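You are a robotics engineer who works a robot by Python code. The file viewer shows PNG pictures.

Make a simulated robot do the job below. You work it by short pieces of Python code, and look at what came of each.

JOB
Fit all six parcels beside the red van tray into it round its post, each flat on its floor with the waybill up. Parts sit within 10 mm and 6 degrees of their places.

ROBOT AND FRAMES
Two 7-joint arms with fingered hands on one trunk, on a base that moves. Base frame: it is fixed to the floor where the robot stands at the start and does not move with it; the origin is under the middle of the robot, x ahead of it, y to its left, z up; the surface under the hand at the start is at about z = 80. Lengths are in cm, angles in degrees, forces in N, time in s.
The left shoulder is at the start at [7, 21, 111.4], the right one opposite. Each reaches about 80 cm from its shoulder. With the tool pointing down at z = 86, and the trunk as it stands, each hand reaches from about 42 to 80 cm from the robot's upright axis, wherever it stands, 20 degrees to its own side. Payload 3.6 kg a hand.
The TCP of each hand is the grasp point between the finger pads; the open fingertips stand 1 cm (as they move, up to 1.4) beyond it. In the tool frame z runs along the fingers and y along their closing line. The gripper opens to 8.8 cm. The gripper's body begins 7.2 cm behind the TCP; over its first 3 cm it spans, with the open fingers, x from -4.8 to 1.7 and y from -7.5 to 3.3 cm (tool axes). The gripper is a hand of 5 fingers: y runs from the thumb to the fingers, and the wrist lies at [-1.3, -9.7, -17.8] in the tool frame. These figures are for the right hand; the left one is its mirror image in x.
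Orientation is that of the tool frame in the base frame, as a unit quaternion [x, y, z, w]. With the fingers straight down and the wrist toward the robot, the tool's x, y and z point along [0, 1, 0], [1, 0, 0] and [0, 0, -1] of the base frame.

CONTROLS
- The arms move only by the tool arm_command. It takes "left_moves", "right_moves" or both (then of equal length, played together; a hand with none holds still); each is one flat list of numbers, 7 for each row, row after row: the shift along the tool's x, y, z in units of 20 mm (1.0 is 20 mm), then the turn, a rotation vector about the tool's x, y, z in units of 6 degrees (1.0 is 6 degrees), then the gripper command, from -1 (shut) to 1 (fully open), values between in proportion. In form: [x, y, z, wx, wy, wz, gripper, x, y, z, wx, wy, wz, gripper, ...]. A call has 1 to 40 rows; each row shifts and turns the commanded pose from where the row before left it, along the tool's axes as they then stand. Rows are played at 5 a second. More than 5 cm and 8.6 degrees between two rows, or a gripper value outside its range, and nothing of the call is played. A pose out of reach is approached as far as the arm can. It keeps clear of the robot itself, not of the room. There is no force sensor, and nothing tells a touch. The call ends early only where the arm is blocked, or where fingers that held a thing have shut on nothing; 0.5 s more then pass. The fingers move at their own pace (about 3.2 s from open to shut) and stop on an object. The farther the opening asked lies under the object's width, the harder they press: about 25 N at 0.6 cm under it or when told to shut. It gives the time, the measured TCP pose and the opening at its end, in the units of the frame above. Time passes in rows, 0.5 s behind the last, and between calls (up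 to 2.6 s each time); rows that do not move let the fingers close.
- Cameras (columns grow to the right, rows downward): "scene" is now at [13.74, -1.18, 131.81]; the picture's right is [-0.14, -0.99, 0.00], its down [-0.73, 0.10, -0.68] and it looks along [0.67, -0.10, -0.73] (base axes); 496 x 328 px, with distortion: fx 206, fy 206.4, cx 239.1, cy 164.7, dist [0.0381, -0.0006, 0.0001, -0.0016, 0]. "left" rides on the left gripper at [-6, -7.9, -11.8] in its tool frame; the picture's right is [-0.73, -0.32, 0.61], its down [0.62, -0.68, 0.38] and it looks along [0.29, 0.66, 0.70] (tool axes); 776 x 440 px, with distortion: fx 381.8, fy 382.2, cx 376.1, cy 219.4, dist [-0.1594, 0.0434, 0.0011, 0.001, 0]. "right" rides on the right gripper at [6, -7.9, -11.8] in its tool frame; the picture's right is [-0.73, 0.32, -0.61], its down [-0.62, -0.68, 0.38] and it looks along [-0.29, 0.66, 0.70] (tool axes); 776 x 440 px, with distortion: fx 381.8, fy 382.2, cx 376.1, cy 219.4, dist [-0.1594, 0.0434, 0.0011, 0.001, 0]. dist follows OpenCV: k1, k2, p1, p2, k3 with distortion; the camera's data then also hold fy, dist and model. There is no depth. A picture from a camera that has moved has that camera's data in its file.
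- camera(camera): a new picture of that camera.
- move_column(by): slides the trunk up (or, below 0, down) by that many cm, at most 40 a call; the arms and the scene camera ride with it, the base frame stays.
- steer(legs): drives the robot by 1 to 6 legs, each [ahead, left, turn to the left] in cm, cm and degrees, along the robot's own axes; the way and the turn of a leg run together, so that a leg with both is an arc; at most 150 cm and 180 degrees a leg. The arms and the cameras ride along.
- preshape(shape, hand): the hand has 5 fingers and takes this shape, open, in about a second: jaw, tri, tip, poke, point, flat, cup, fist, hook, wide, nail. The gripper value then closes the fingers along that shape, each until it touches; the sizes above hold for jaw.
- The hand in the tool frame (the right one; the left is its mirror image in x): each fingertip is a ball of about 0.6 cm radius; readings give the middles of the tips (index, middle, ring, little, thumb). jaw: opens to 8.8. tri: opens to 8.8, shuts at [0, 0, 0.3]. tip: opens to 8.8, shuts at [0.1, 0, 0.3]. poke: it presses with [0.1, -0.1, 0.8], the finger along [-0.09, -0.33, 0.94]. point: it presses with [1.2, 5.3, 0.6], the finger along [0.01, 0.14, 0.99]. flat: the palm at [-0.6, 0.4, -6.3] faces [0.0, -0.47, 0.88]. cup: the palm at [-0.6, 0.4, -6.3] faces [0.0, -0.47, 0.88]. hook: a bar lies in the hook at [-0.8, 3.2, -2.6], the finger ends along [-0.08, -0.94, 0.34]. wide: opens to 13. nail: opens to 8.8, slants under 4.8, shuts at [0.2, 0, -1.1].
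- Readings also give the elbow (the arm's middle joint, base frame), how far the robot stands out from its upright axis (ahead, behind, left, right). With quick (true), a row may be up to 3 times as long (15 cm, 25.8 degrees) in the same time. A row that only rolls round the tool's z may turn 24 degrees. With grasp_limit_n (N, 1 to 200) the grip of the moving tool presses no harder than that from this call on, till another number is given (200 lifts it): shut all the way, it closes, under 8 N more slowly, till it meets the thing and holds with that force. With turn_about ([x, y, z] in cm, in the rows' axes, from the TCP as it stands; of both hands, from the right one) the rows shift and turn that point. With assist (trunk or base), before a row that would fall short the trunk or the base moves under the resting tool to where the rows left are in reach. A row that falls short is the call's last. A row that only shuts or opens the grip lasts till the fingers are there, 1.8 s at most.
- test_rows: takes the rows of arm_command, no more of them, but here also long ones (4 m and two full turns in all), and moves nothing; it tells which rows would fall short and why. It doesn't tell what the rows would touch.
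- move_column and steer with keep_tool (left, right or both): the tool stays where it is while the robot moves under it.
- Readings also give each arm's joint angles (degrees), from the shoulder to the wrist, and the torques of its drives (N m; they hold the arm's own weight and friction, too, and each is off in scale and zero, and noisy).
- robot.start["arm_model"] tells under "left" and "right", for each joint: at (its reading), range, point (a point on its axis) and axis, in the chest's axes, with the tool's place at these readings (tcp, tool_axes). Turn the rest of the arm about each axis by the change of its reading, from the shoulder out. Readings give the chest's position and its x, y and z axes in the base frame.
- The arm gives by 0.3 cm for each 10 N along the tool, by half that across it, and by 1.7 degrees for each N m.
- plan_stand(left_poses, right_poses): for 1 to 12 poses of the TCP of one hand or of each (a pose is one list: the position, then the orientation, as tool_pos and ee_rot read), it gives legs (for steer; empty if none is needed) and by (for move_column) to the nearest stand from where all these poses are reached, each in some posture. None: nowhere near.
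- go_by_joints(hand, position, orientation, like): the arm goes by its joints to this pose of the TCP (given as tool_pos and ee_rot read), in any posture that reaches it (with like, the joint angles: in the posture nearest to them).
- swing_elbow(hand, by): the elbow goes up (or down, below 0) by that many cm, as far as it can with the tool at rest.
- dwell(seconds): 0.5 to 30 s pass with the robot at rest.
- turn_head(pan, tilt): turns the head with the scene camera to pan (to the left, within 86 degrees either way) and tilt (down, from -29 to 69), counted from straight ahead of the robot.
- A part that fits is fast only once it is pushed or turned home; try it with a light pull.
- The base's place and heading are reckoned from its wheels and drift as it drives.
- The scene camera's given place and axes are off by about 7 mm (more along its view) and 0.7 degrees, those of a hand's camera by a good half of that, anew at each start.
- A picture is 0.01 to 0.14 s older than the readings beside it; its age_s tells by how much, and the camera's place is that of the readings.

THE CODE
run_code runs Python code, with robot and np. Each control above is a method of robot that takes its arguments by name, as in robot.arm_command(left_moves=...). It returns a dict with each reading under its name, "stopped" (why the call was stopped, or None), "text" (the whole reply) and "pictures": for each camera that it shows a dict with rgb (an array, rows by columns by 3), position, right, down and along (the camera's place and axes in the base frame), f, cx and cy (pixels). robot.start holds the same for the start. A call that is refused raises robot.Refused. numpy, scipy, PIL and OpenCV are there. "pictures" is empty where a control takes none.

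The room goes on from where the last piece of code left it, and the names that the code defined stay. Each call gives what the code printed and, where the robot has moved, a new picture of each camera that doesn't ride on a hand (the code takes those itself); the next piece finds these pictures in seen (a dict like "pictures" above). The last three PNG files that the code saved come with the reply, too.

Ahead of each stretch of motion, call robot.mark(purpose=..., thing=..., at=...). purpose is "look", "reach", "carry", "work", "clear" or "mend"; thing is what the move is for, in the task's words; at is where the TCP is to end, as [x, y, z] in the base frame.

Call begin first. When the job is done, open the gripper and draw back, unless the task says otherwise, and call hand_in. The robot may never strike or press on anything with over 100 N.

Request:
begin()

```text
The code runs in /workdir/runs/start0.
t: 0.0
left_tool_pos: [49.88, 27.43, 113.85]
left_ee_rot: [0.707, 0.707, -0.001, 0.001]
left_width: 8.77
left_shape: jaw
left_fingertips: [[-0.5, 4.9, 0.24], [0.92, 5.0, 0.33], [2.29, 5.02, 0.02], [3.52, 4.73, -1.56], [0.03, -5.02, 0.08]]
left_joint angles: [-16.0, 128.6, 34.1, 109.4, 104.8, -59.9, 42.9]
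left_joint torques: [7.15, 6.42, 4.53, -3.27, -0.19, 0.37, 0.08]
left_elbow: [14.78, 44.08, 130.29]
right_tool_pos: [52.71, -21.73, 108.16]
right_ee_rot: [0.707, 0.708, 0.0, 0.0]
right_width: 8.74
right_shape: jaw
right_fingertips: [[0.48, 4.86, 0.23], [-0.91, 5.08, 0.27], [-2.27, 4.99, 0.04], [-3.58, 4.74, -1.56], [0.02, -5.06, 0.02]]
right_joint angles: [113.7, 56.8, -91.5, 111.5, -101.6, 80.9, -124.3]
right_joint torques: [10.84, -2.43, 5.76, -1.78, -0.34, -0.35, -0.02]
right_elbow: [24.58, -45.18, 118.82]
trunk travel left (down, up): [-64.9, 29.1]
robot x, y, heading: [0.09, 0.21, -0.1]
stands out: [58.9, 26.7, 51.9, 51.7]
chest position: [0.29, 0.09, 111.27]
chest axes: [[1.0, 0.0, -0.0024], [0.0, 1.0, -0.0001], [0.0024, 0.0001, 1.0]]
head pan, tilt: [-8.1, 47.1]
at 0 s; pictures: scene
```

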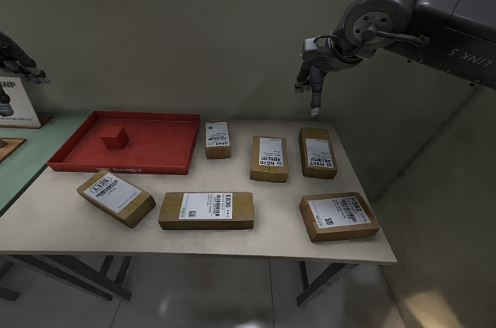

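```python
import numpy as np, cv2
from PIL import Image
print(robot.start.keys())
for k,v in robot.start.items():
    if k not in('pictures','text'): print(k, v)
P0=robot.start['pictures']['scene']
print({k:(v if k!='rgb' else v.shape) for k,v in P0.items()})
def up(img,s,name,box=None):
    if box is not None:
        x0,y0,x1,y1=box; img=img[y0:y1,x0:x1]
    Image.fromarray(cv2.resize(img,None,fx=s,fy=s,interpolation=cv2.INTER_CUBIC)).save(name)
up(P0['rgb'],4,'s0.png',(20,90,420,280))
rl=robot.camera(camera='left'); rr=robot.camera(camera='right')
Image.fromarray(rl['pictures']['left']['rgb']).save('l0.png')
Image.fromarray(rr['pictures']['right']['rgb']).save('r0.png')
print(rl['text'])
print({k:(v if k!='rgb' else v.shape) for k,v in rl['pictures']['left'].items()})
print({k:(v if k!='rgb' else v.shape) for k,v in rr['pictures']['right'].items()})
```

```text
dict_keys(['stopped', 'text', 't', 'left_tool_pos', 'left_ee_rot', 'left_width', 'left_shape', 'left_fingertips', 'left_joint angles', 'left_joint torques', 'left_elbow', 'right_tool_pos', 'right_ee_rot', 'right_width', 'right_shape', 'right_fingertips', 'right_joint angles', 'right_joint torques', 'right_elbow', 'trunk travel left (down, up)', 'robot x, y, heading', 'stands out', 'chest position', 'chest axes', 'head pan, tilt', 'pictures', 'arm_model'])
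stopped None
t 0.0
left_tool_pos [49.88, 27.43, 113.85]
left_ee_rot [0.707, 0.707, -0.001, 0.001]
left_width 8.77
left_shape jaw
left_fingertips [[-0.5, 4.9, 0.24], [0.92, 5.0, 0.33], [2.29, 5.02, 0.02], [3.52, 4.73, -1.56], [0.03, -5.02, 0.08]]
left_joint angles [-16.0, 128.6, 34.1, 109.4, 104.8, -59.9, 42.9]
left_joint torques [7.15, 6.42, 4.53, -3.27, -0.19, 0.37, 0.08]
left_elbow [14.78, 44.08, 130.29]
right_tool_pos [52.71, -21.73, 108.16]
right_ee_rot [0.707, 0.708, 0.0, 0.0]
right_width 8.74
right_shape jaw
right_fingertips [[0.48, 4.86, 0.23], [-0.91, 5.08, 0.27], [-2.27, 4.99, 0.04], [-3.58, 4.74, -1.56], [0.02, -5.06, 0.02]]
right_joint angles [113.7, 56.8, -91.5, 111.5, -101.6, 80.9, -124.3]
right_joint torques [10.84, -2.43, 5.76, -1.78, -0.34, -0.35, -0.02]
right_elbow [24.58, -45.18, 118.82]
trunk travel left (down, up) [-64.9, 29.1]
robot x, y, heading [0.09, 0.21, -0.1]
stands out [58.9, 26.7, 51.9, 51.7]
chest position [0.29, 0.09, 111.27]
chest axes [[1.0, 0.0, -0.0024], [0.0, 1.0, -0.0001], [0.0024, 0.0001, 1.0]]
head pan, tilt [-8.1, 47.1]
arm_model {'left': {'at': [-15.97, 128.58, 34.06, 109.39, 104.79, -59.89, 42.92], 'range': [[-66.0, 170.0], [-23.0, 147.0], [-147.0, 147.0], [2.0, 144.0], [-164.0, 164.0], [-81.0, 81.0], [-172.0, 172.0]], 'point': [[6.73, 14.23, 0.03], [6.73, 21.02, 0.03], [8.3, 28.21, 5.55], [14.62, 43.98, 19.01], [23.5, 40.3, 20.7], [39.5, 28.64, 20.4], [42.84, 28.64, 16.03]], 'axis': [[0.0, -1.0, -0.0001], [0.9621, 0.0, -0.2728], [-0.1701, -0.7817, -0.6], [0.3621, 0.5167, -0.7758], [-0.808, 0.589, 0.0151], [-0.5418, -0.7327, -0.4118], [-0.6056, 0.0006, 0.7958]], 'slides': [False, False, False, False, False, False, False], 'tcp': [49.28, 27.37, 2.67], 'tool_axes': [[-0.0001, 1.0, -0.0008], [1.0, 0.0001, 0.0048], [0.0048, -0.0008,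 -1.0]]}, 'right': {'at': [113.69, 56.83, -91.51, 111.52, -101.59, 80.9, -124.31], 'range': [[-66.0, 170.0], [-23.0, 147.0], [-147.0, 147.0], [2.0, 144.0], [-164.0, 164.0], [-81.0, 81.0], [-172.0, 172.0]], 'point': [[6.73, -14.24, 0.03], [6.73, -21.04, 0.03], [11.34, -28.74, 2.06], [24.35, -45.12, 7.72], [31.55, -39.2, 10.62], [42.21, -23.05, 14.8], [45.54, -23.05, 10.42]], 'axis': [[0.0, -1.0, -0.0001], [0.4039, 0.0001, -0.9148], [0.5005, -0.8371, 0.2209], [-0.3835, 0.0144, 0.9234], [0.5384, 0.8159, 0.2109], [-0.658, 0.5634, -0.4996], [0.6049, 0.0005, -0.7963]], 'slides': [False, False, False, False, False, False, False], 'tcp': [51.97, -21.78, -2.95], 'tool_axes': [[-0.0006, 1.0, 0.0001], [1.0, 0.0006, 0.0039], [0.0039, 0.0001, -1.0]]}}
{'position': array([ 13.74,  -1.18, 131.81]), 'right': array([-1.401e-01, -9.901e-01,  4.000e-04]), 'down': array([-0.7269,  0.1026, -0.6791]), 'along': array([ 0.6723, -0.0954, -0.7341]), 'f': 206.0, 'cx': 239.1, 'cy': 164.7, 'fy': 206.4, 'dist': array([ 0.0381, -0.0006,  0.0001, -0.0016,  0.    ]), 'model': 'radial', 'age_s': 0.022, 'rgb': (328, 496, 3)}
taken
{'position': array([ 41.89,  21.27, 125.58]), 'right': array([-0.3234, -0.7266, -0.6061]), 'down': array([-0.6816,  0.6232, -0.3835]), 'along': array([ 0.6563,  0.289 , -0.6968]), 'f': 381.8, 'cx': 376.1, 'cy': 219.4, 'fy': 382.2, 'dist': array([-0.1594,  0.0434,  0.0011,  0.001 ,  0.    ]), 'model': 'radial', 'age_s': 0.025, 'rgb': (440, 776, 3)}
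{'position': array([ 44.62, -15.82, 120.02]), 'right': array([ 0.3235, -0.7264,  0.6063]), 'down': array([-0.6808, -0.6237, -0.384 ]), 'along': array([ 0.6571, -0.2886, -0.6964]), 'f': 381.8, 'cx': 376.1, 'cy': 219.4, 'fy': 382.2, 'dist': array([-0.1594,  0.0434,  0.0011,  0.001 ,  0.    ]), 'model': 'radial', 'age_s': 0.029, 'rgb': (440, 776, 3)}
at 0 s; pictures: s0.png, l0.png, r0.png
```

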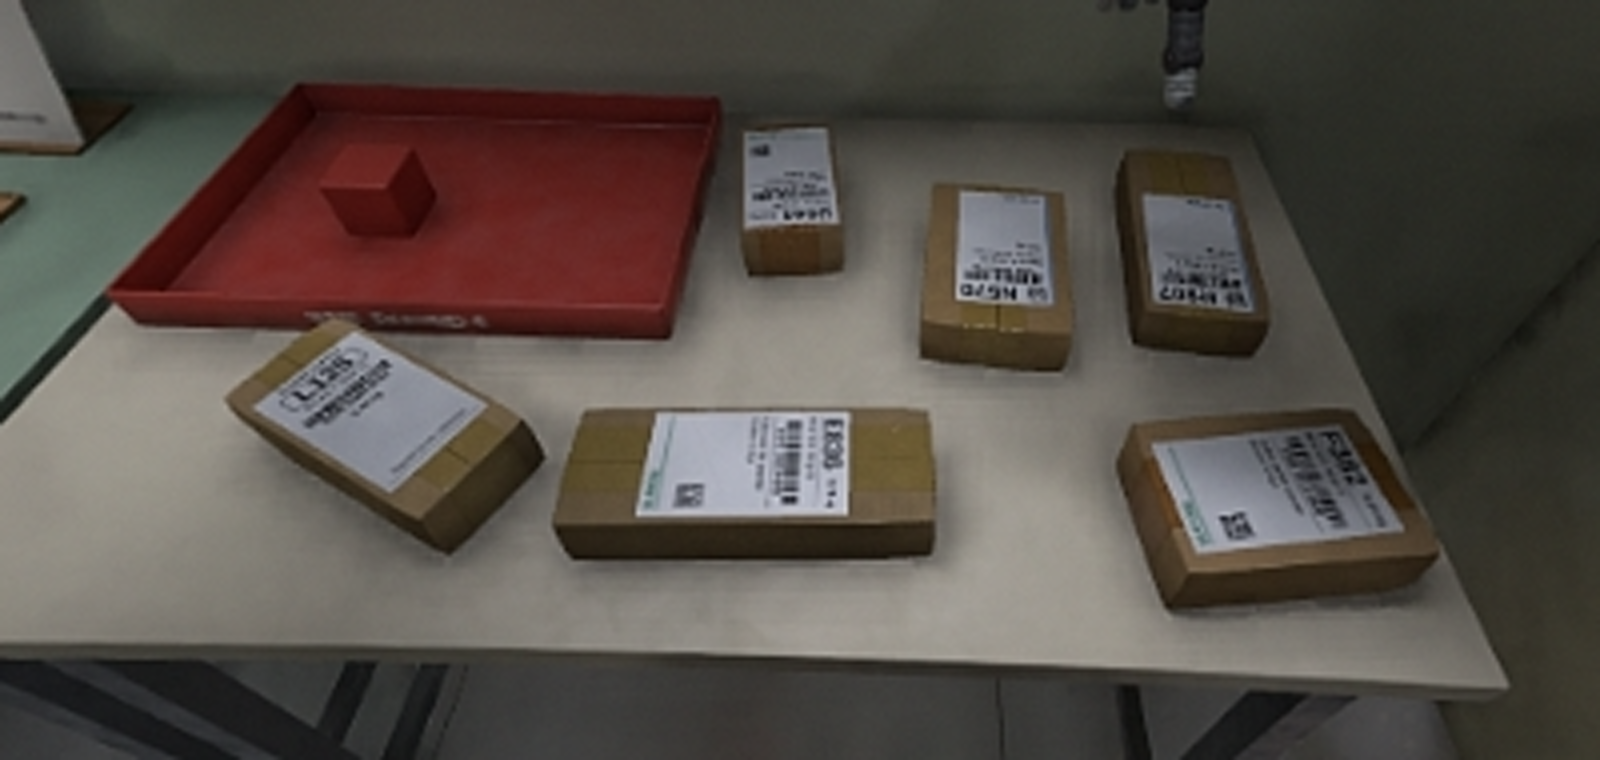

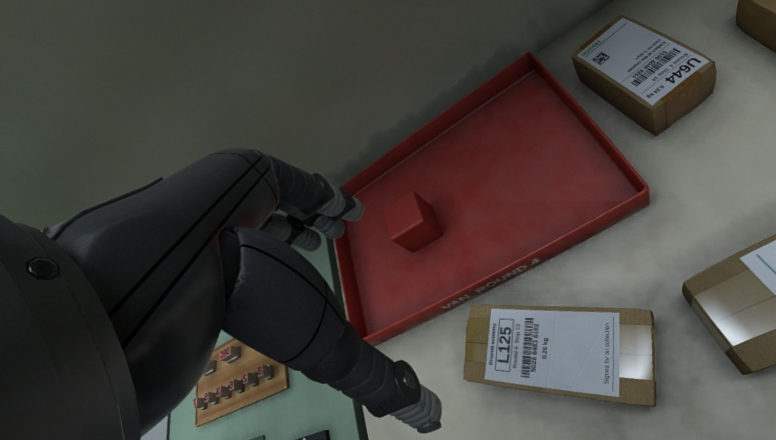

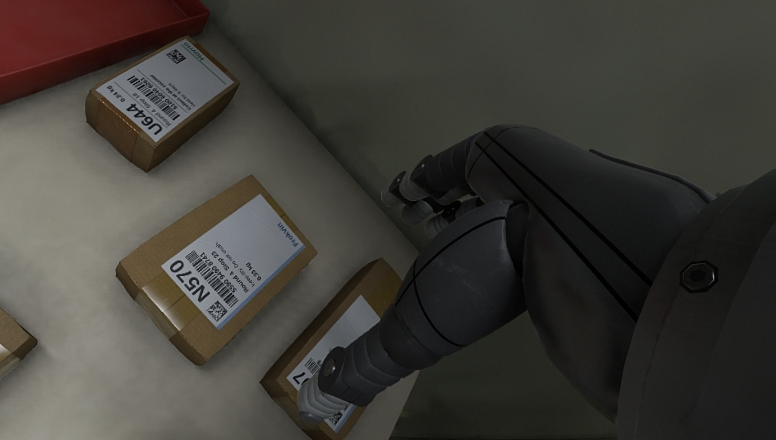

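```python
def avgpic(cam,n=6):
    ps=[robot.camera(camera=cam)['pictures'][cam] for i in range(n)]
    P=dict(ps[0]); P['rgb']=np.mean([p['rgb'].astype(float) for p in ps],0)
    for k in('position','right','down','along'): P[k]=np.mean([p[k] for p in ps],0)
    return P
S0=avgpic('scene',8); L0=avgpic('left'); R0=avgpic('right')
def KD(P): return np.array([[P['f'],0,P['cx']],[0,P['fy'],P['cy']],[0,0,1.]]),np.array(P['dist'],float)
def RM(P):
    R=np.array([P['right'],P['down'],P['along']],float)
    u,s,vt=np.linalg.svd(R); return u@vt
def proj(P,X):
    X=np.atleast_2d(np.array(X,float)); K,D=KD(P)
    c=(X-P['position'])@RM(P).T
    return cv2.projectPoints(c,np.zeros(3),np.zeros(3),K,D)[0].reshape(-1,2)
def ray(P,uv):
    K,D=KD(P); uv=np.array(uv,float).reshape(-1,1,2)
    n=cv2.undistortPointsIter(uv,K,D,None,None,(cv2.TERM_CRITERIA_COUNT|cv2.TERM_CRITERIA_EPS,100,1e-9)).reshape(-1,2)
    return np.c_[n,np.ones(len(n))]@RM(P)
def onz(P,uv,z):
    d=ray(P,uv); t=(z-P['position'][2])/d[:,2]
    return P['position']+d*t[:,None]
def gam(img,g=0.7,gain=1.0): return (np.clip(np.array(img,float)*gain/255,0,1)**g*255).astype(np.uint8)
def crop(P,box,s,name=None,g=0.7,step=10,lines=None,gain=1.0):
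    x0,y0,x1,y1=box
    im=cv2.resize(gam(P['rgb'],g,gain)[y0:y1,x0:x1],None,fx=s,fy=s,interpolation=cv2.INTER_CUBIC).copy()
    for x in range((x0//step+1)*step,x1,step):
        u=int((x-x0+.5)*s); cv2.line(im,(u,0),(u,8),(255,255,0),1); cv2.putText(im,str(x),(u-12,20),0,0.4,(255,255,0),1)
    for y in range((y0//step+1)*step,y1,step):
        u=int((y-y0+.5)*s); cv2.line(im,(0,u),(8,u),(255,255,0),1); cv2.putText(im,str(y),(10,u+4),0,0.4,(255,255,0),1)
    if lines is not None:
        for a,b in lines:
            X=np.linspace(a,b,12)
            if (((X-P['position'])@RM(P)[2])<1).any(): continue
            p=((proj(P,X)-[x0,y0]+.5)*s-.5)
            if np.abs(p).max()>2e4: continue
            cv2.polylines(im,[np.round(p*16).astype(np.int32)],False,(0,255,255),1,cv2.LINE_AA,4)
    if name: Image.fromarray(im).save(name)
    return im
crop(S0,(40,100,240,240),8,'a.png')
crop(S0,(195,110,395,250),8,'b.png')
crop(L0,(320,0,776,440),3,'c.png',step=20)
print(S0['position'],S0['along'],robot.camera(camera='scene').keys())
```

```text
[ 13.74  -1.18 131.81] [ 0.6723 -0.0954 -0.7341] dict_keys(['stopped', 'text', 'taken', 'pictures'])
at 0 s; pictures: a.png, b.png, c.png
```

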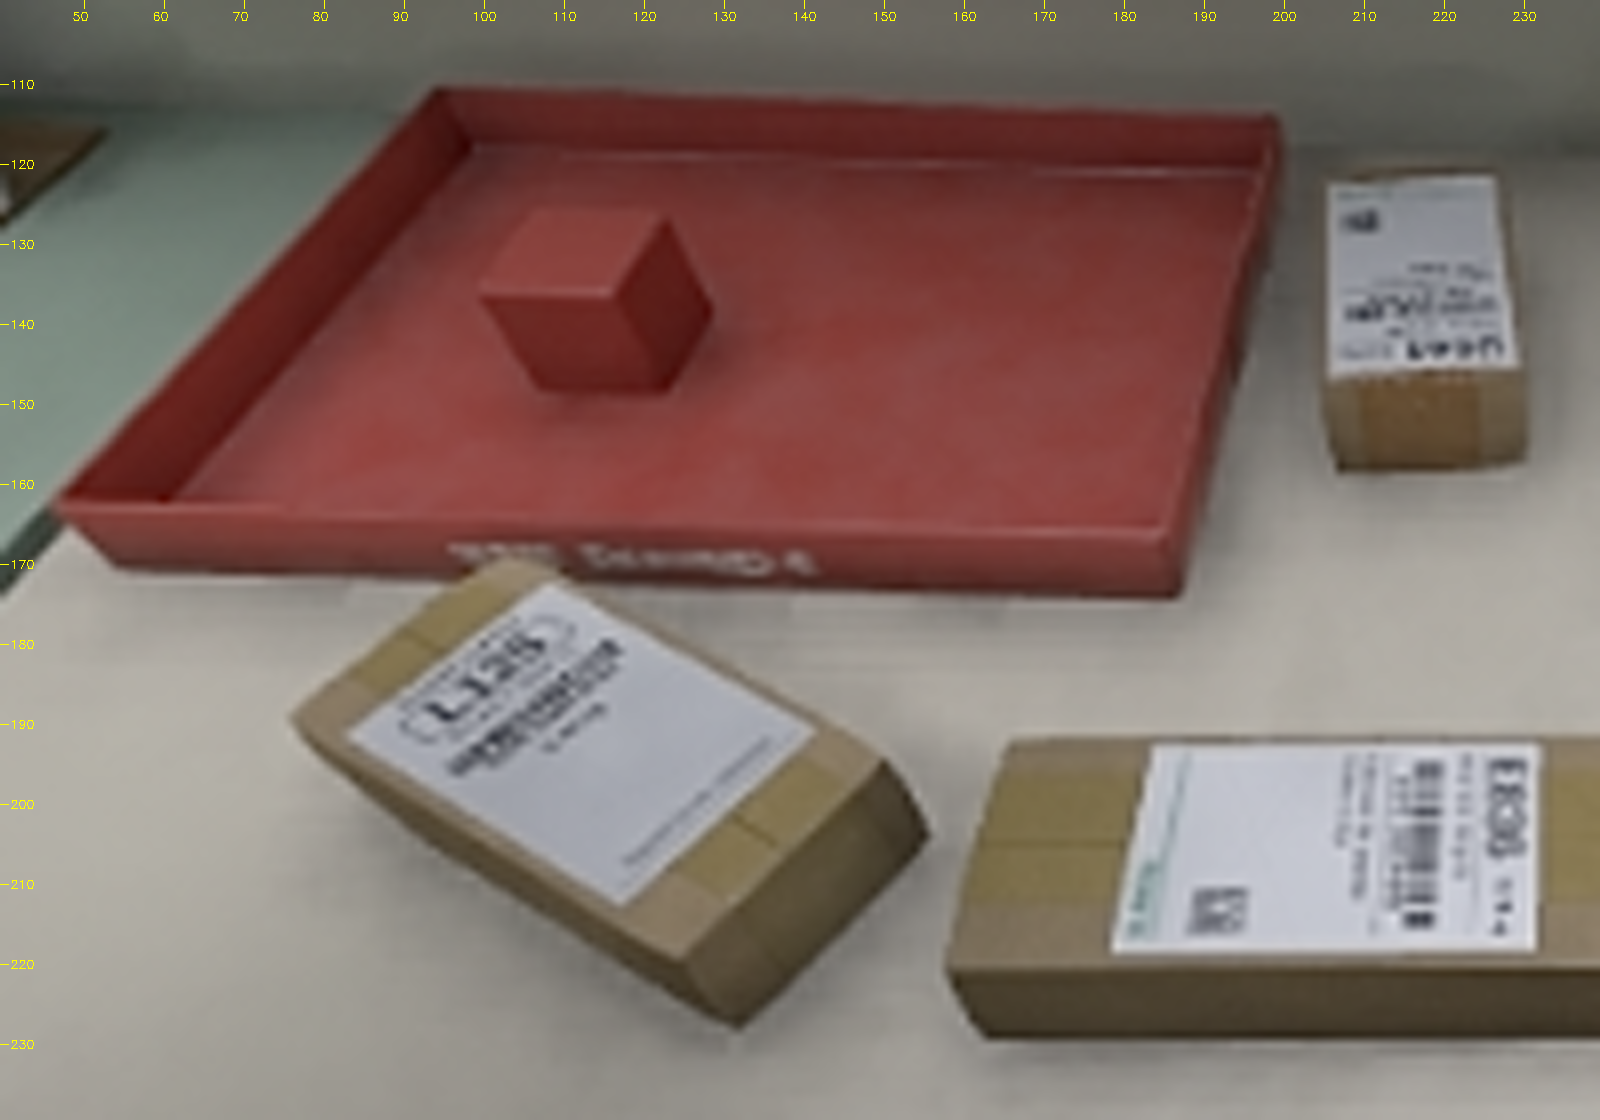

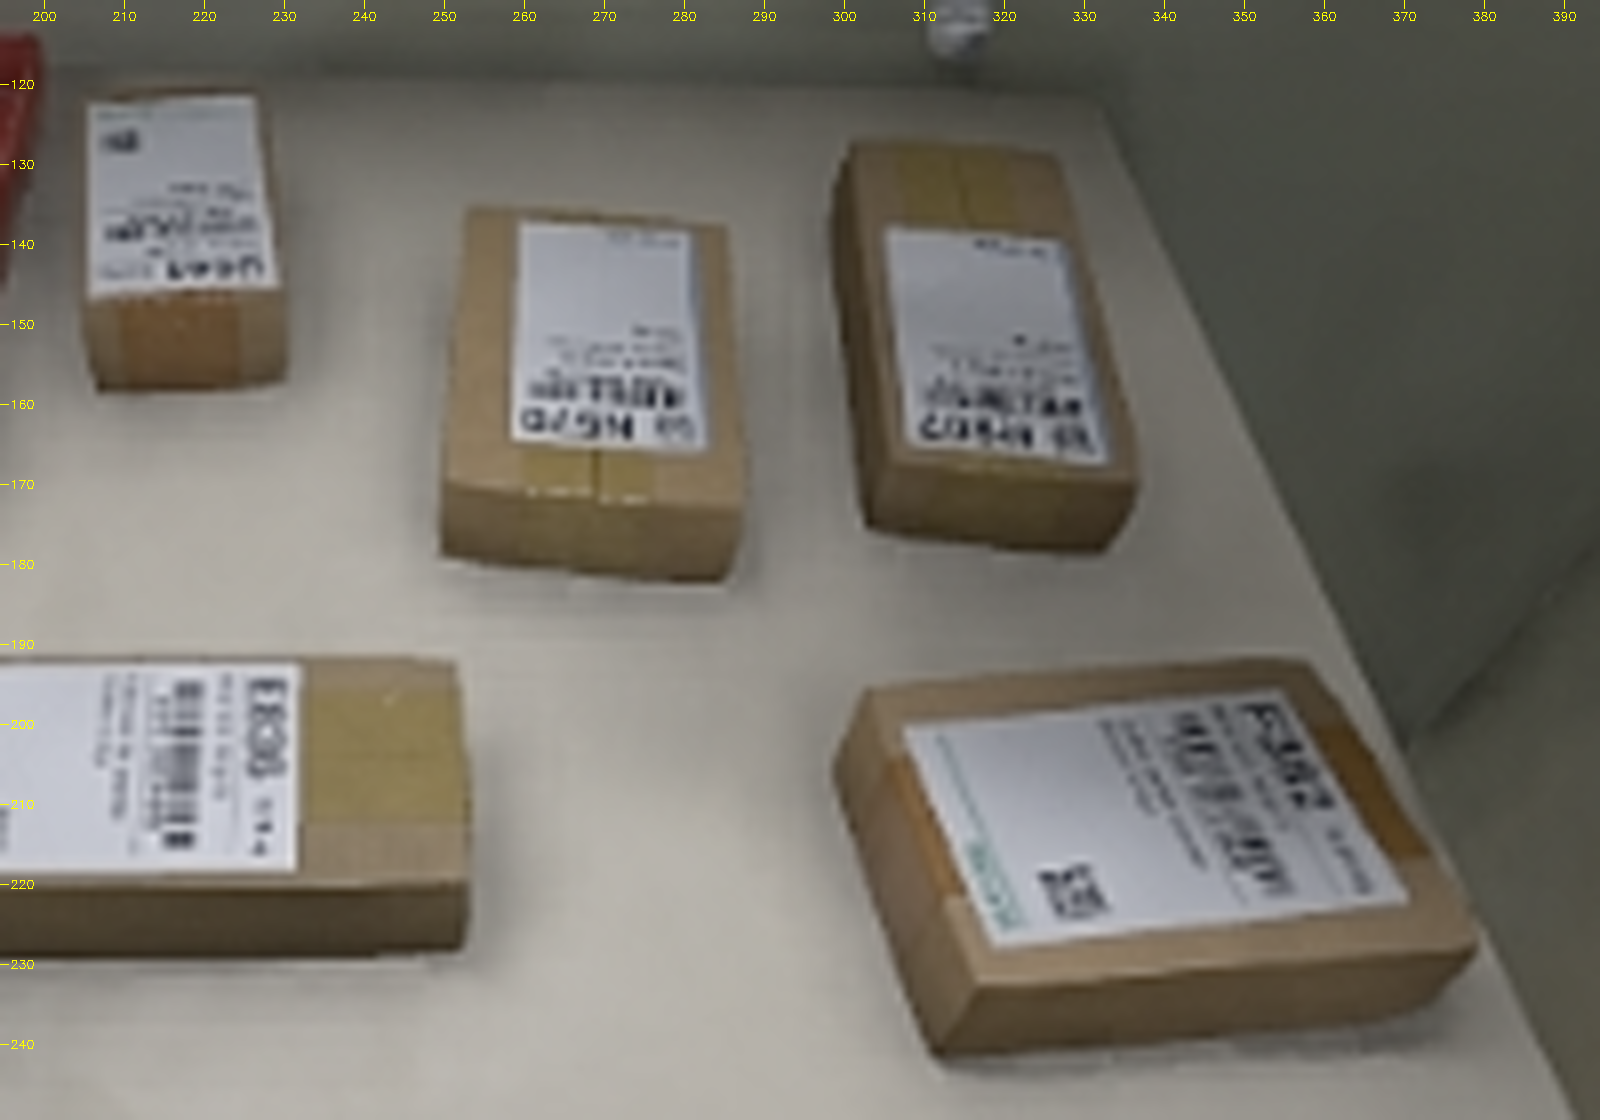

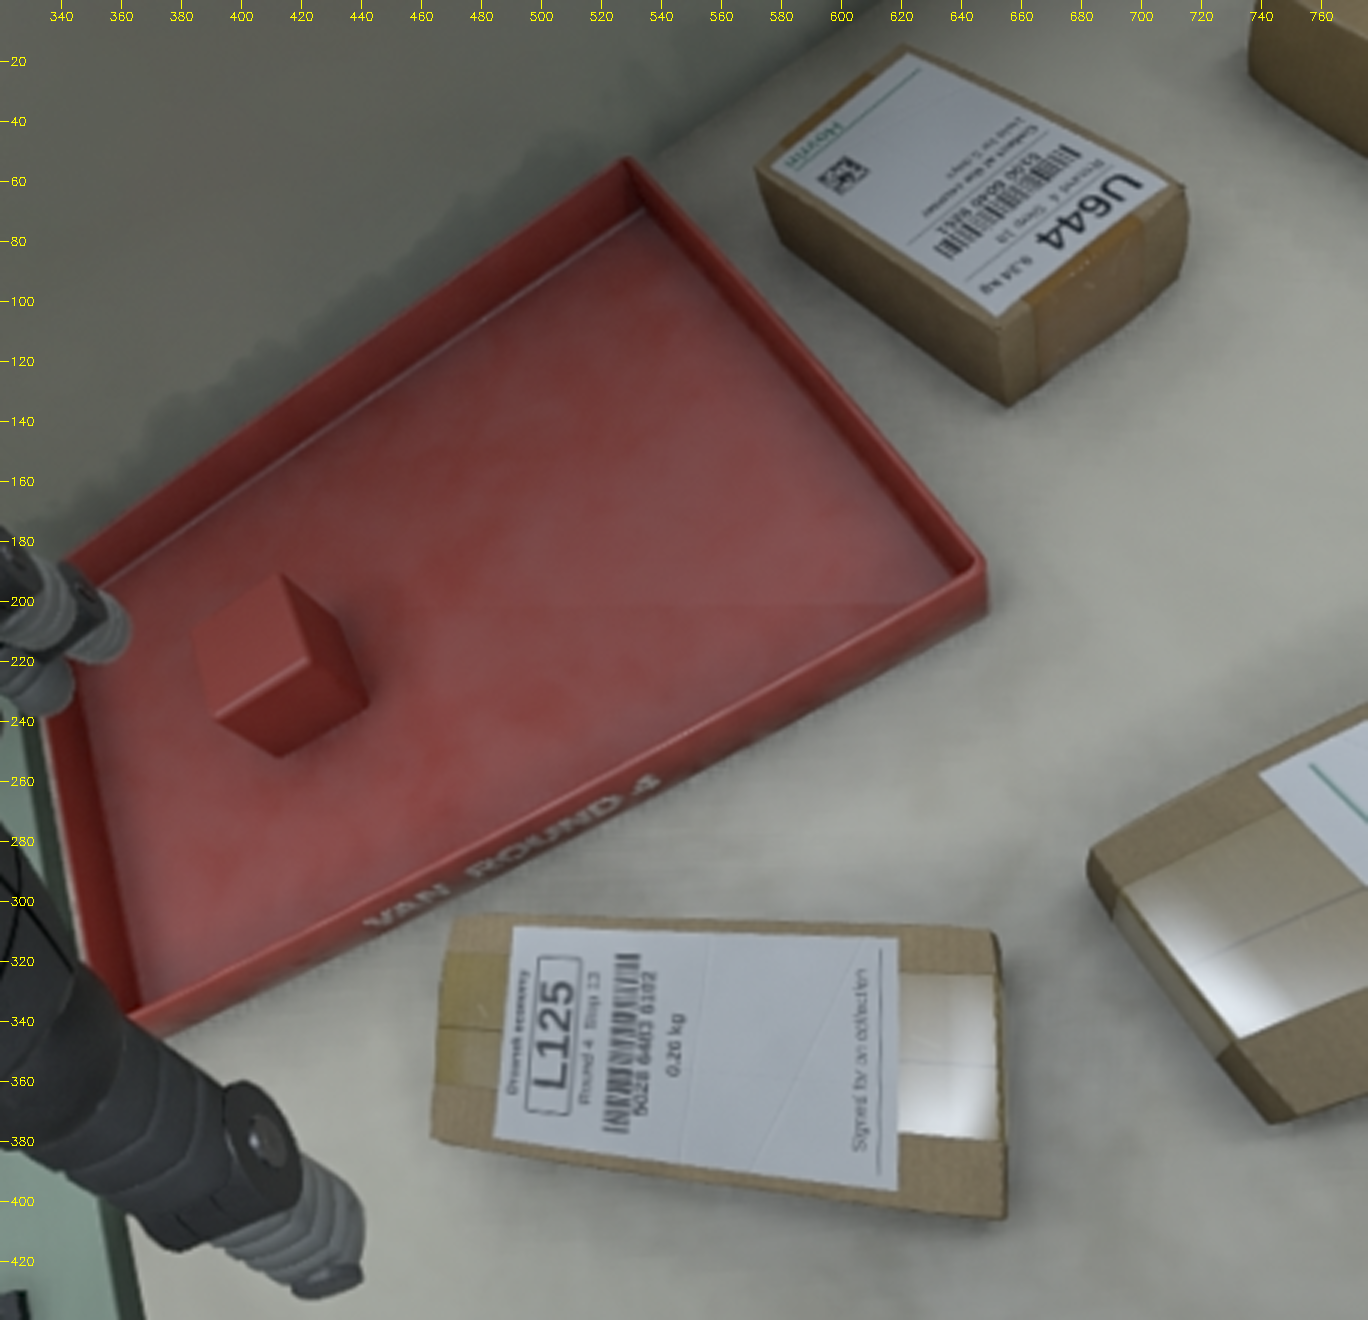

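```python
crop(R0,(0,0,456,440),3,'c.png',step=20)
np.set_printoptions(precision=2,suppress=True,linewidth=150)
A=lambda p:np.array(p,float)/8+[40-.5,100-.5]
B=lambda p:np.array(p,float)/8+[195-.5,110-.5]
C=lambda p:np.array(p,float)/3+[320-.5,-.5]
tops={'L':A([(290,718),(685,962),(885,760),(505,552)]),
'E':np.r_[A([(945,968)]),B([(470,880),(457,660)]),A([(1010,738)])],
'F':B([(975,987),(1482,942),(1305,657),(866,688)]),
'N':B([(443,482),(745,507),(728,225),(467,207)]),
'H':B([(873,462),(1140,482),(1058,152),(850,142)]),
'U':B([(80,305),(288,295),(262,87),(83,93)])}
for k,v in tops.items():
    X=onz(S0,v,84.5); print(k,X[:,:2].ravel(),np.linalg.norm(X-np.roll(X,-1,0),axis=1))
X=onz(S0,A([(55,510),(1175,537),(1282,115),(437,88)]),83.3);print(X,np.linalg.norm(X-np.roll(X,-1,0),axis=1))
X=onz(S0,A([(480,293),(613,295),(665,213),(537,208)]),84.5);print(X,np.linalg.norm(X-np.roll(X,-1,0),axis=1))
```

```text
L [54.25 38.45 42.65 23.2  49.49 18.32 61.28 33.68] [19.16  8.4  19.36  8.5 ]
E [41.25 15.32 38.08 -8.23 46.34 -9.34 49.81 14.23] [23.76  8.33 23.82  8.64]
F [ 32.64 -22.48  32.04 -38.06  42.47 -38.39  43.27 -23.01] [15.59 10.43 15.41 10.64]
N [ 54.53 -10.3   51.71 -21.35  67.72 -25.5   70.58 -14.25] [11.4  16.54 11.61 16.54]
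H [ 53.23 -26.9   50.84 -36.52  70.59 -42.08  72.72 -32.87] [ 9.91 20.51  9.45 20.38]
U [66.47  3.15 65.88 -5.62 80.95 -6.05 81.63  2.57] [ 8.79 15.07  8.65 15.17]
[[67.18 51.92 83.3 ]
 [59.68  9.17 83.3 ]
 [88.7   4.6  83.3 ]
 [96.51 47.24 83.3 ]] [43.4  29.38 43.35 29.7 ]
[[77.41 39.2  84.5 ]
 [76.53 33.58 84.5 ]
 [82.4  32.74 84.5 ]
 [83.52 38.53 84.5 ]] [5.69 5.93 5.89 6.15]
at 0 s; pictures: c.png
```

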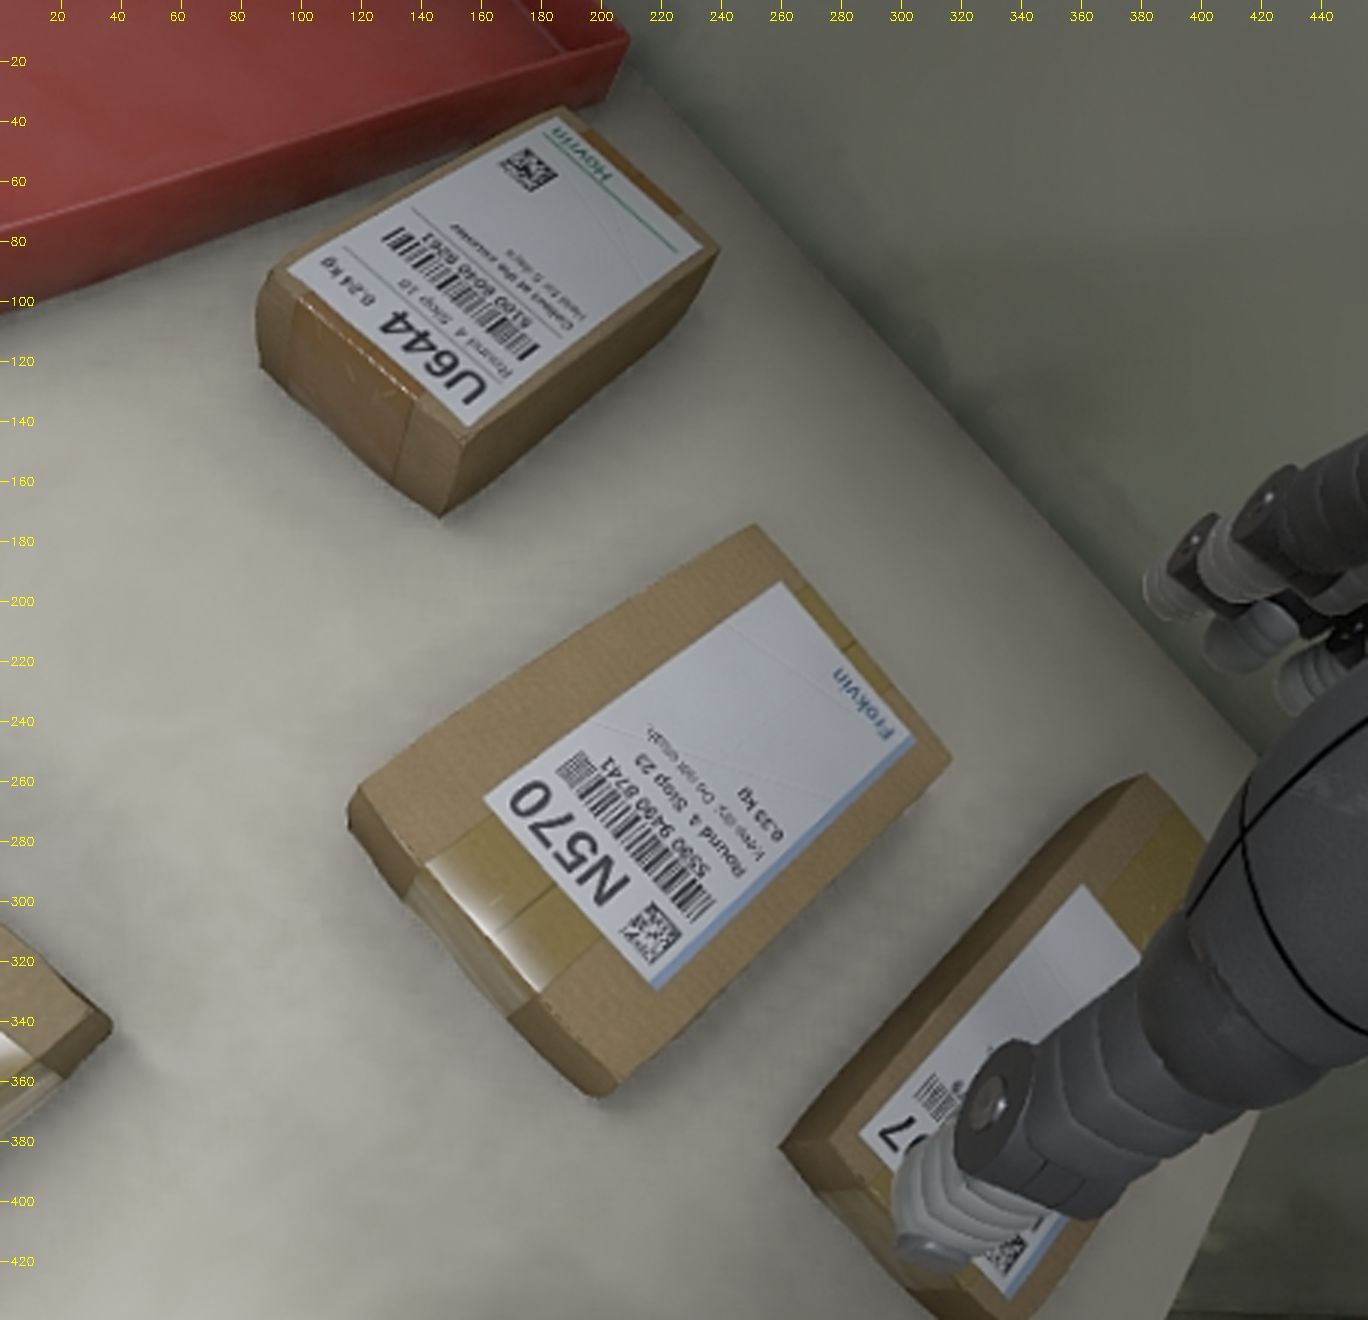

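```python
from scipy.optimize import least_squares
from scipy.spatial.transform import Rotation as Rot
D=lambda p:np.array(p,float)/3+[-.5,-.5]
# box: cx,cy,theta(long axis),L,W,H ; corner (sl,sw,top)
box0={'L':[52,28.4,52.6,19.2,8.4,4.5],'E':[43.9,3,82,23.8,8.4,4.5],'F':[37.6,-30.5,87.5,15.5,10.5,4.5],
'N':[61,-17.8,-14,16.5,11.5,4.5],'H':[62,-34.6,-16,20.4,9.6,4.5],'U':[73.7,-1.5,-2,15,8.7,4.5],
'T':[78,28.2,80,43.4,29.5,3.3],'P':[80,36,80,5.8,5.8,4.5]}
def bpt(b,zt,sl,sw,top):
    th=np.radians(b[2]); u=np.array([np.cos(th),np.sin(th)]); v=np.array([-u[1],u[0]])
    return np.r_[np.array(b[:2])+u*sl*b[3]/2+v*sw*b[4]/2, zt+top*b[5]]
obs=[]
def ad(cam,k,f,lst):
    for c,p in lst: obs.append((cam,k,c,f([p])[0]))
ad('S0','L',A,[((1,1,1),(290,718)),((-1,1,1),(685,962)),((-1,-1,1),(885,760)),((1,-1,1),(505,552)),((-1,1,0),(738,1030)),((-1,-1,0),(931,836))])
ad('S0','E',A,[((1,1,1),(945,968)),((1,-1,1),(1010,738)),((1,1,0),(985,1040))])
ad('S0','E',B,[((-1,1,1),(470,880)),((-1,-1,1),(457,660)),((-1,1,0),(466,950))])
ad('S0','F',B,[((1,1,1),(975,987)),((-1,1,1),(1482,942)),((-1,-1,1),(1305,657)),((1,-1,1),(866,688)),((1,1,0),(935,1060)),((1,-1,0),(832,770)),((-1,1,0),(1415,1015))])
ad('S0','N',B,[((-1,1,1),(443,482)),((-1,-1,1),(745,507)),((1,-1,1),(728,225)),((1,1,1),(467,207)),((-1,1,0),(440,556)),((-1,-1,0),(727,582))])
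ad('S0','H',B,[((-1,1,1),(878,462)),((-1,-1,1),(1140,482)),((1,-1,1),(1058,152)),((1,1,1),(850,142)),((-1,1,0),(865,526)),((-1,-1,0),(1107,554))])
ad('S0','U',B,[((-1,1,1),(80,305)),((-1,-1,1),(288,295)),((1,-1,1),(262,87)),((1,1,1),(83,93)),((-1,1,0),(96,393)),((-1,-1,0),(288,382))])
ad('S0','T',A,[((1,1,1),(52,510)),((-1,1,1),(1175,537)),((-1,-1,1),(1282,115)),((1,-1,1),(435,87)),((1,1,0),(115,570)),((-1,1,0),(1183,600))])
ad('S0','P',A,[((1,1,1),(479,293)),((-1,1,1),(613,295)),((-1,-1,1),(665,213)),((1,-1,1),(537,208))])
ad('L0','L',C,[((1,1,1),(430,1138)),((-1,1,1),(1006,1220)),((-1,-1,1),(993,930)),((1,-1,1),(450,914))])
ad('L0','U',C,[((-1,1,1),(1000,325)),((-1,-1,1),(1186,186)),((1,-1,1),(905,43)),((1,1,1),(755,168)),((-1,1,0),(1007,408)),((1,1,0),(781,243)),((-1,-1,0),(1179,277))])
ad('L0','E',C,[((1,-1,1),(1092,848)),((1,1,1),(1297,1118)),((1,1,0),(1270,1124))])
ad('L0','T',C,[((-1,-1,1),(627,154)),((-1,1,1),(988,563)),((-1,1,0),(989,612))])
ad('L0','P',C,[((1,1,1),(214,718)),((-1,1,1),(309,657)),((-1,-1,1),(281,572)),((1,-1,1),(190,632))])
ad('L0','N',C,[((1,1,0),(1249,75))])
ad('R0','U',D,[((-1,1,1),(270,270)),((-1,-1,1),(466,438)),((1,-1,1),(721,248)),((1,1,1),(560,104)),((-1,1,0),(261,367)),((-1,-1,0),(441,518))])
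ad('R0','N',D,[((-1,1,1),(358,785)),((-1,-1,1),(618,1086)),((1,-1,1),(953,758)),((1,1,1),(755,523)),((-1,1,0),(347,828)),((-1,-1,0),(595,1100))])
ad('R0','H',D,[((-1,1,1),(830,1140)),((1,1,1),(1146,772)),((-1,1,0),(779,1146))])
ad('R0','E',D,[((-1,-1,0),(113,1028))])
ad('R0','T',D,[((-1,-1,1),(630,35)),((-1,-1,0),(605,100))])
# tie points (label corners), lying on the tops
ties=[('L',{'S0':A([(347,738)])[0],'L0':C([(494,1137)])[0]}),('L',{'S0':A([(620,906)])[0],'L0':C([(898,1190)])[0]}),
('L',{'S0':A([(817,731)])[0],'L0':C([(898,938)])[0]}),('L',{'S0':A([(555,581)])[0],'L0':C([(514,926)])[0]}),
('U',{'S0':B([(88,298)])[0],'L0':C([(996,316)])[0],'R0':D([(287,269)])[0]}),('U',{'S0':B([(279,287)])[0],'L0':C([(1167,185)])[0],'R0':D([(468,427)])[0]}),
('U',{'S0':B([(255,96)])[0],'L0':C([(909,53)])[0],'R0':D([(704,246)])[0]}),('U',{'S0':B([(88,103)])[0],'L0':C([(771,166)])[0],'R0':D([(557,115)])[0]}),
('N',{'S0':B([(511,440)])[0],'R0':D([(484,798)])[0]}),('N',{'S0':B([(711,451)])[0],'R0':D([(657,991)])[0]}),
('N',{'S0':B([(696,232)])[0],'R0':D([(917,741)])[0]}),('N',{'S0':B([(518,220)])[0],'R0':D([(781,581)])[0]}),
('H',{'S0':B([(884,227)])[0],'R0':D([(1082,884)])[0]}),('H',{'S0':B([(907,448)])[0],'R0':D([(859,1134)])[0]}),
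('E',{'S0':A([(1153,745)])[0],'L0':C([(1259,773)])[0]})]
cams={'S0':S0,'L0':L0,'R0':R0}; mount={'S0':'scene','L0':'left','R0':'right'}
def corr(P,c):
    Q=dict(P); R=RM(P); Q['position']=P['position']+c[:3]@R
    R2=Rot.from_rotvec(np.radians(c[3:])).as_matrix()@R
    Q['right'],Q['down'],Q['along']=R2; return Q
keys=list(box0)
def unpack(x):
    zt=x[0]; cc={m:x[1+6*i:7+6*i] for i,m in enumerate(['scene','left','right'])}
    bx={k:x[19+6*i:25+6*i] for i,k in enumerate(keys)}
    tp=x[19+6*len(keys):].reshape(-1,3); return zt,cc,bx,tp
def res(x):
    zt,cc,bx,tp=unpack(x); Q={k:corr(P,cc[mount[k]]) for k,P in cams.items()}
    r=[[(zt-80)/1.0]]
    for m in cc: r.append(cc[m]/(np.array([.5,.5,.8,.5,.5,.5]) if m=='scene' else np.array([.25,.25,.4,.3,.3,.3])))
    for cam,k,c,p in obs: r.append((proj(Q[cam],bpt(bx[k],zt,*c))[0]-p)/(.5 if cam[0]=='S' else 1.2))
    for (k,d),X in zip(ties,tp):
        for cam,p in d.items(): r.append((proj(Q[cam],X)[0]-p)/(.25 if cam[0]=='S' else .5))
        r.append([(X[2]-zt-bx[k][5])/.15])
    return np.concatenate(r)
x0=np.r_[80,np.zeros(18),np.concatenate([box0[k] for k in keys]),np.concatenate([onz(S0,[d['S0']],84.5)[0] for k,d in ties])]
sol=least_squares(res,x0,loss='soft_l1')
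zt,cc,bx,tp=unpack(sol.x); sd=np.sqrt(np.diag(np.linalg.inv(sol.jac.T@sol.jac))); s_=unpack(sd)
print(zt,s_[0],cc,np.sqrt(np.mean(sol.fun**2)))
for k in keys: print(k,bx[k],s_[2][k])
def edges(b,zt):
    E=[]; cs=[(1,1),(-1,1),(-1,-1),(1,-1)]
    for i in range(4):
        for t in(0,1): E.append((bpt(b,zt,*cs[i],t),bpt(b,zt,*cs[(i+1)%4],t)))
        E.append((bpt(b,zt,*cs[i],0),bpt(b,zt,*cs[i],1)))
    return E
EE=sum([edges(bx[k],zt) for k in keys],[])
crop(corr(S0,cc['scene']),(40,100,400,250),5,'a.png',lines=EE)
crop(corr(L0,cc['left']),(320,0,776,440),3,'b.png',step=20,lines=EE)
crop(corr(R0,cc['right']),(0,0,456,440),3,'c.png',step=20,lines=EE)
```

```text
80.08673043329144 0.5575261936183787 {'scene': array([ 0.29, -0.34,  0.7 ,  0.21, -0.14,  0.6 ]), 'left': array([-0.15, -0.  , -0.27, -0.13, -0.18,  0.02]), 'right': array([-0.14,  0.1 ,  0.18,  0.16,  0.19,  0.05])} 0.6124611292565267
L [51.18 27.06 53.22 18.43  8.28  5.03] [0.34 0.37 0.38 0.26 0.14 0.18]
E [43.79  2.33 82.93 23.39  8.37  4.77] [0.3  0.23 0.31 0.27 0.13 0.17]
F [ 37.85 -30.74  88.34  15.44  10.41   4.91] [0.31 0.47 0.44 0.25 0.18 0.22]
N [ 61.16 -18.21 -13.44  16.28  11.35   4.56] [0.42 0.34 0.36 0.22 0.16 0.14]
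H [ 62.54 -35.33 -14.82  20.36   9.35   4.07] [0.46 0.52 0.43 0.35 0.17 0.19]
U [72.3  -1.89 -1.37 14.19  8.28  5.33] [0.51 0.27 0.37 0.2  0.12 0.11]
T [76.55 27.13 80.72 41.79 28.51  3.73] [0.57 0.4  0.3  0.52 0.37 0.15]
P [76.6  33.61 81.06  5.48  5.4   6.11] [0.7  0.5  1.26 0.16 0.2  0.36]
at 0 s; pictures: a.png, b.png, c.png
```

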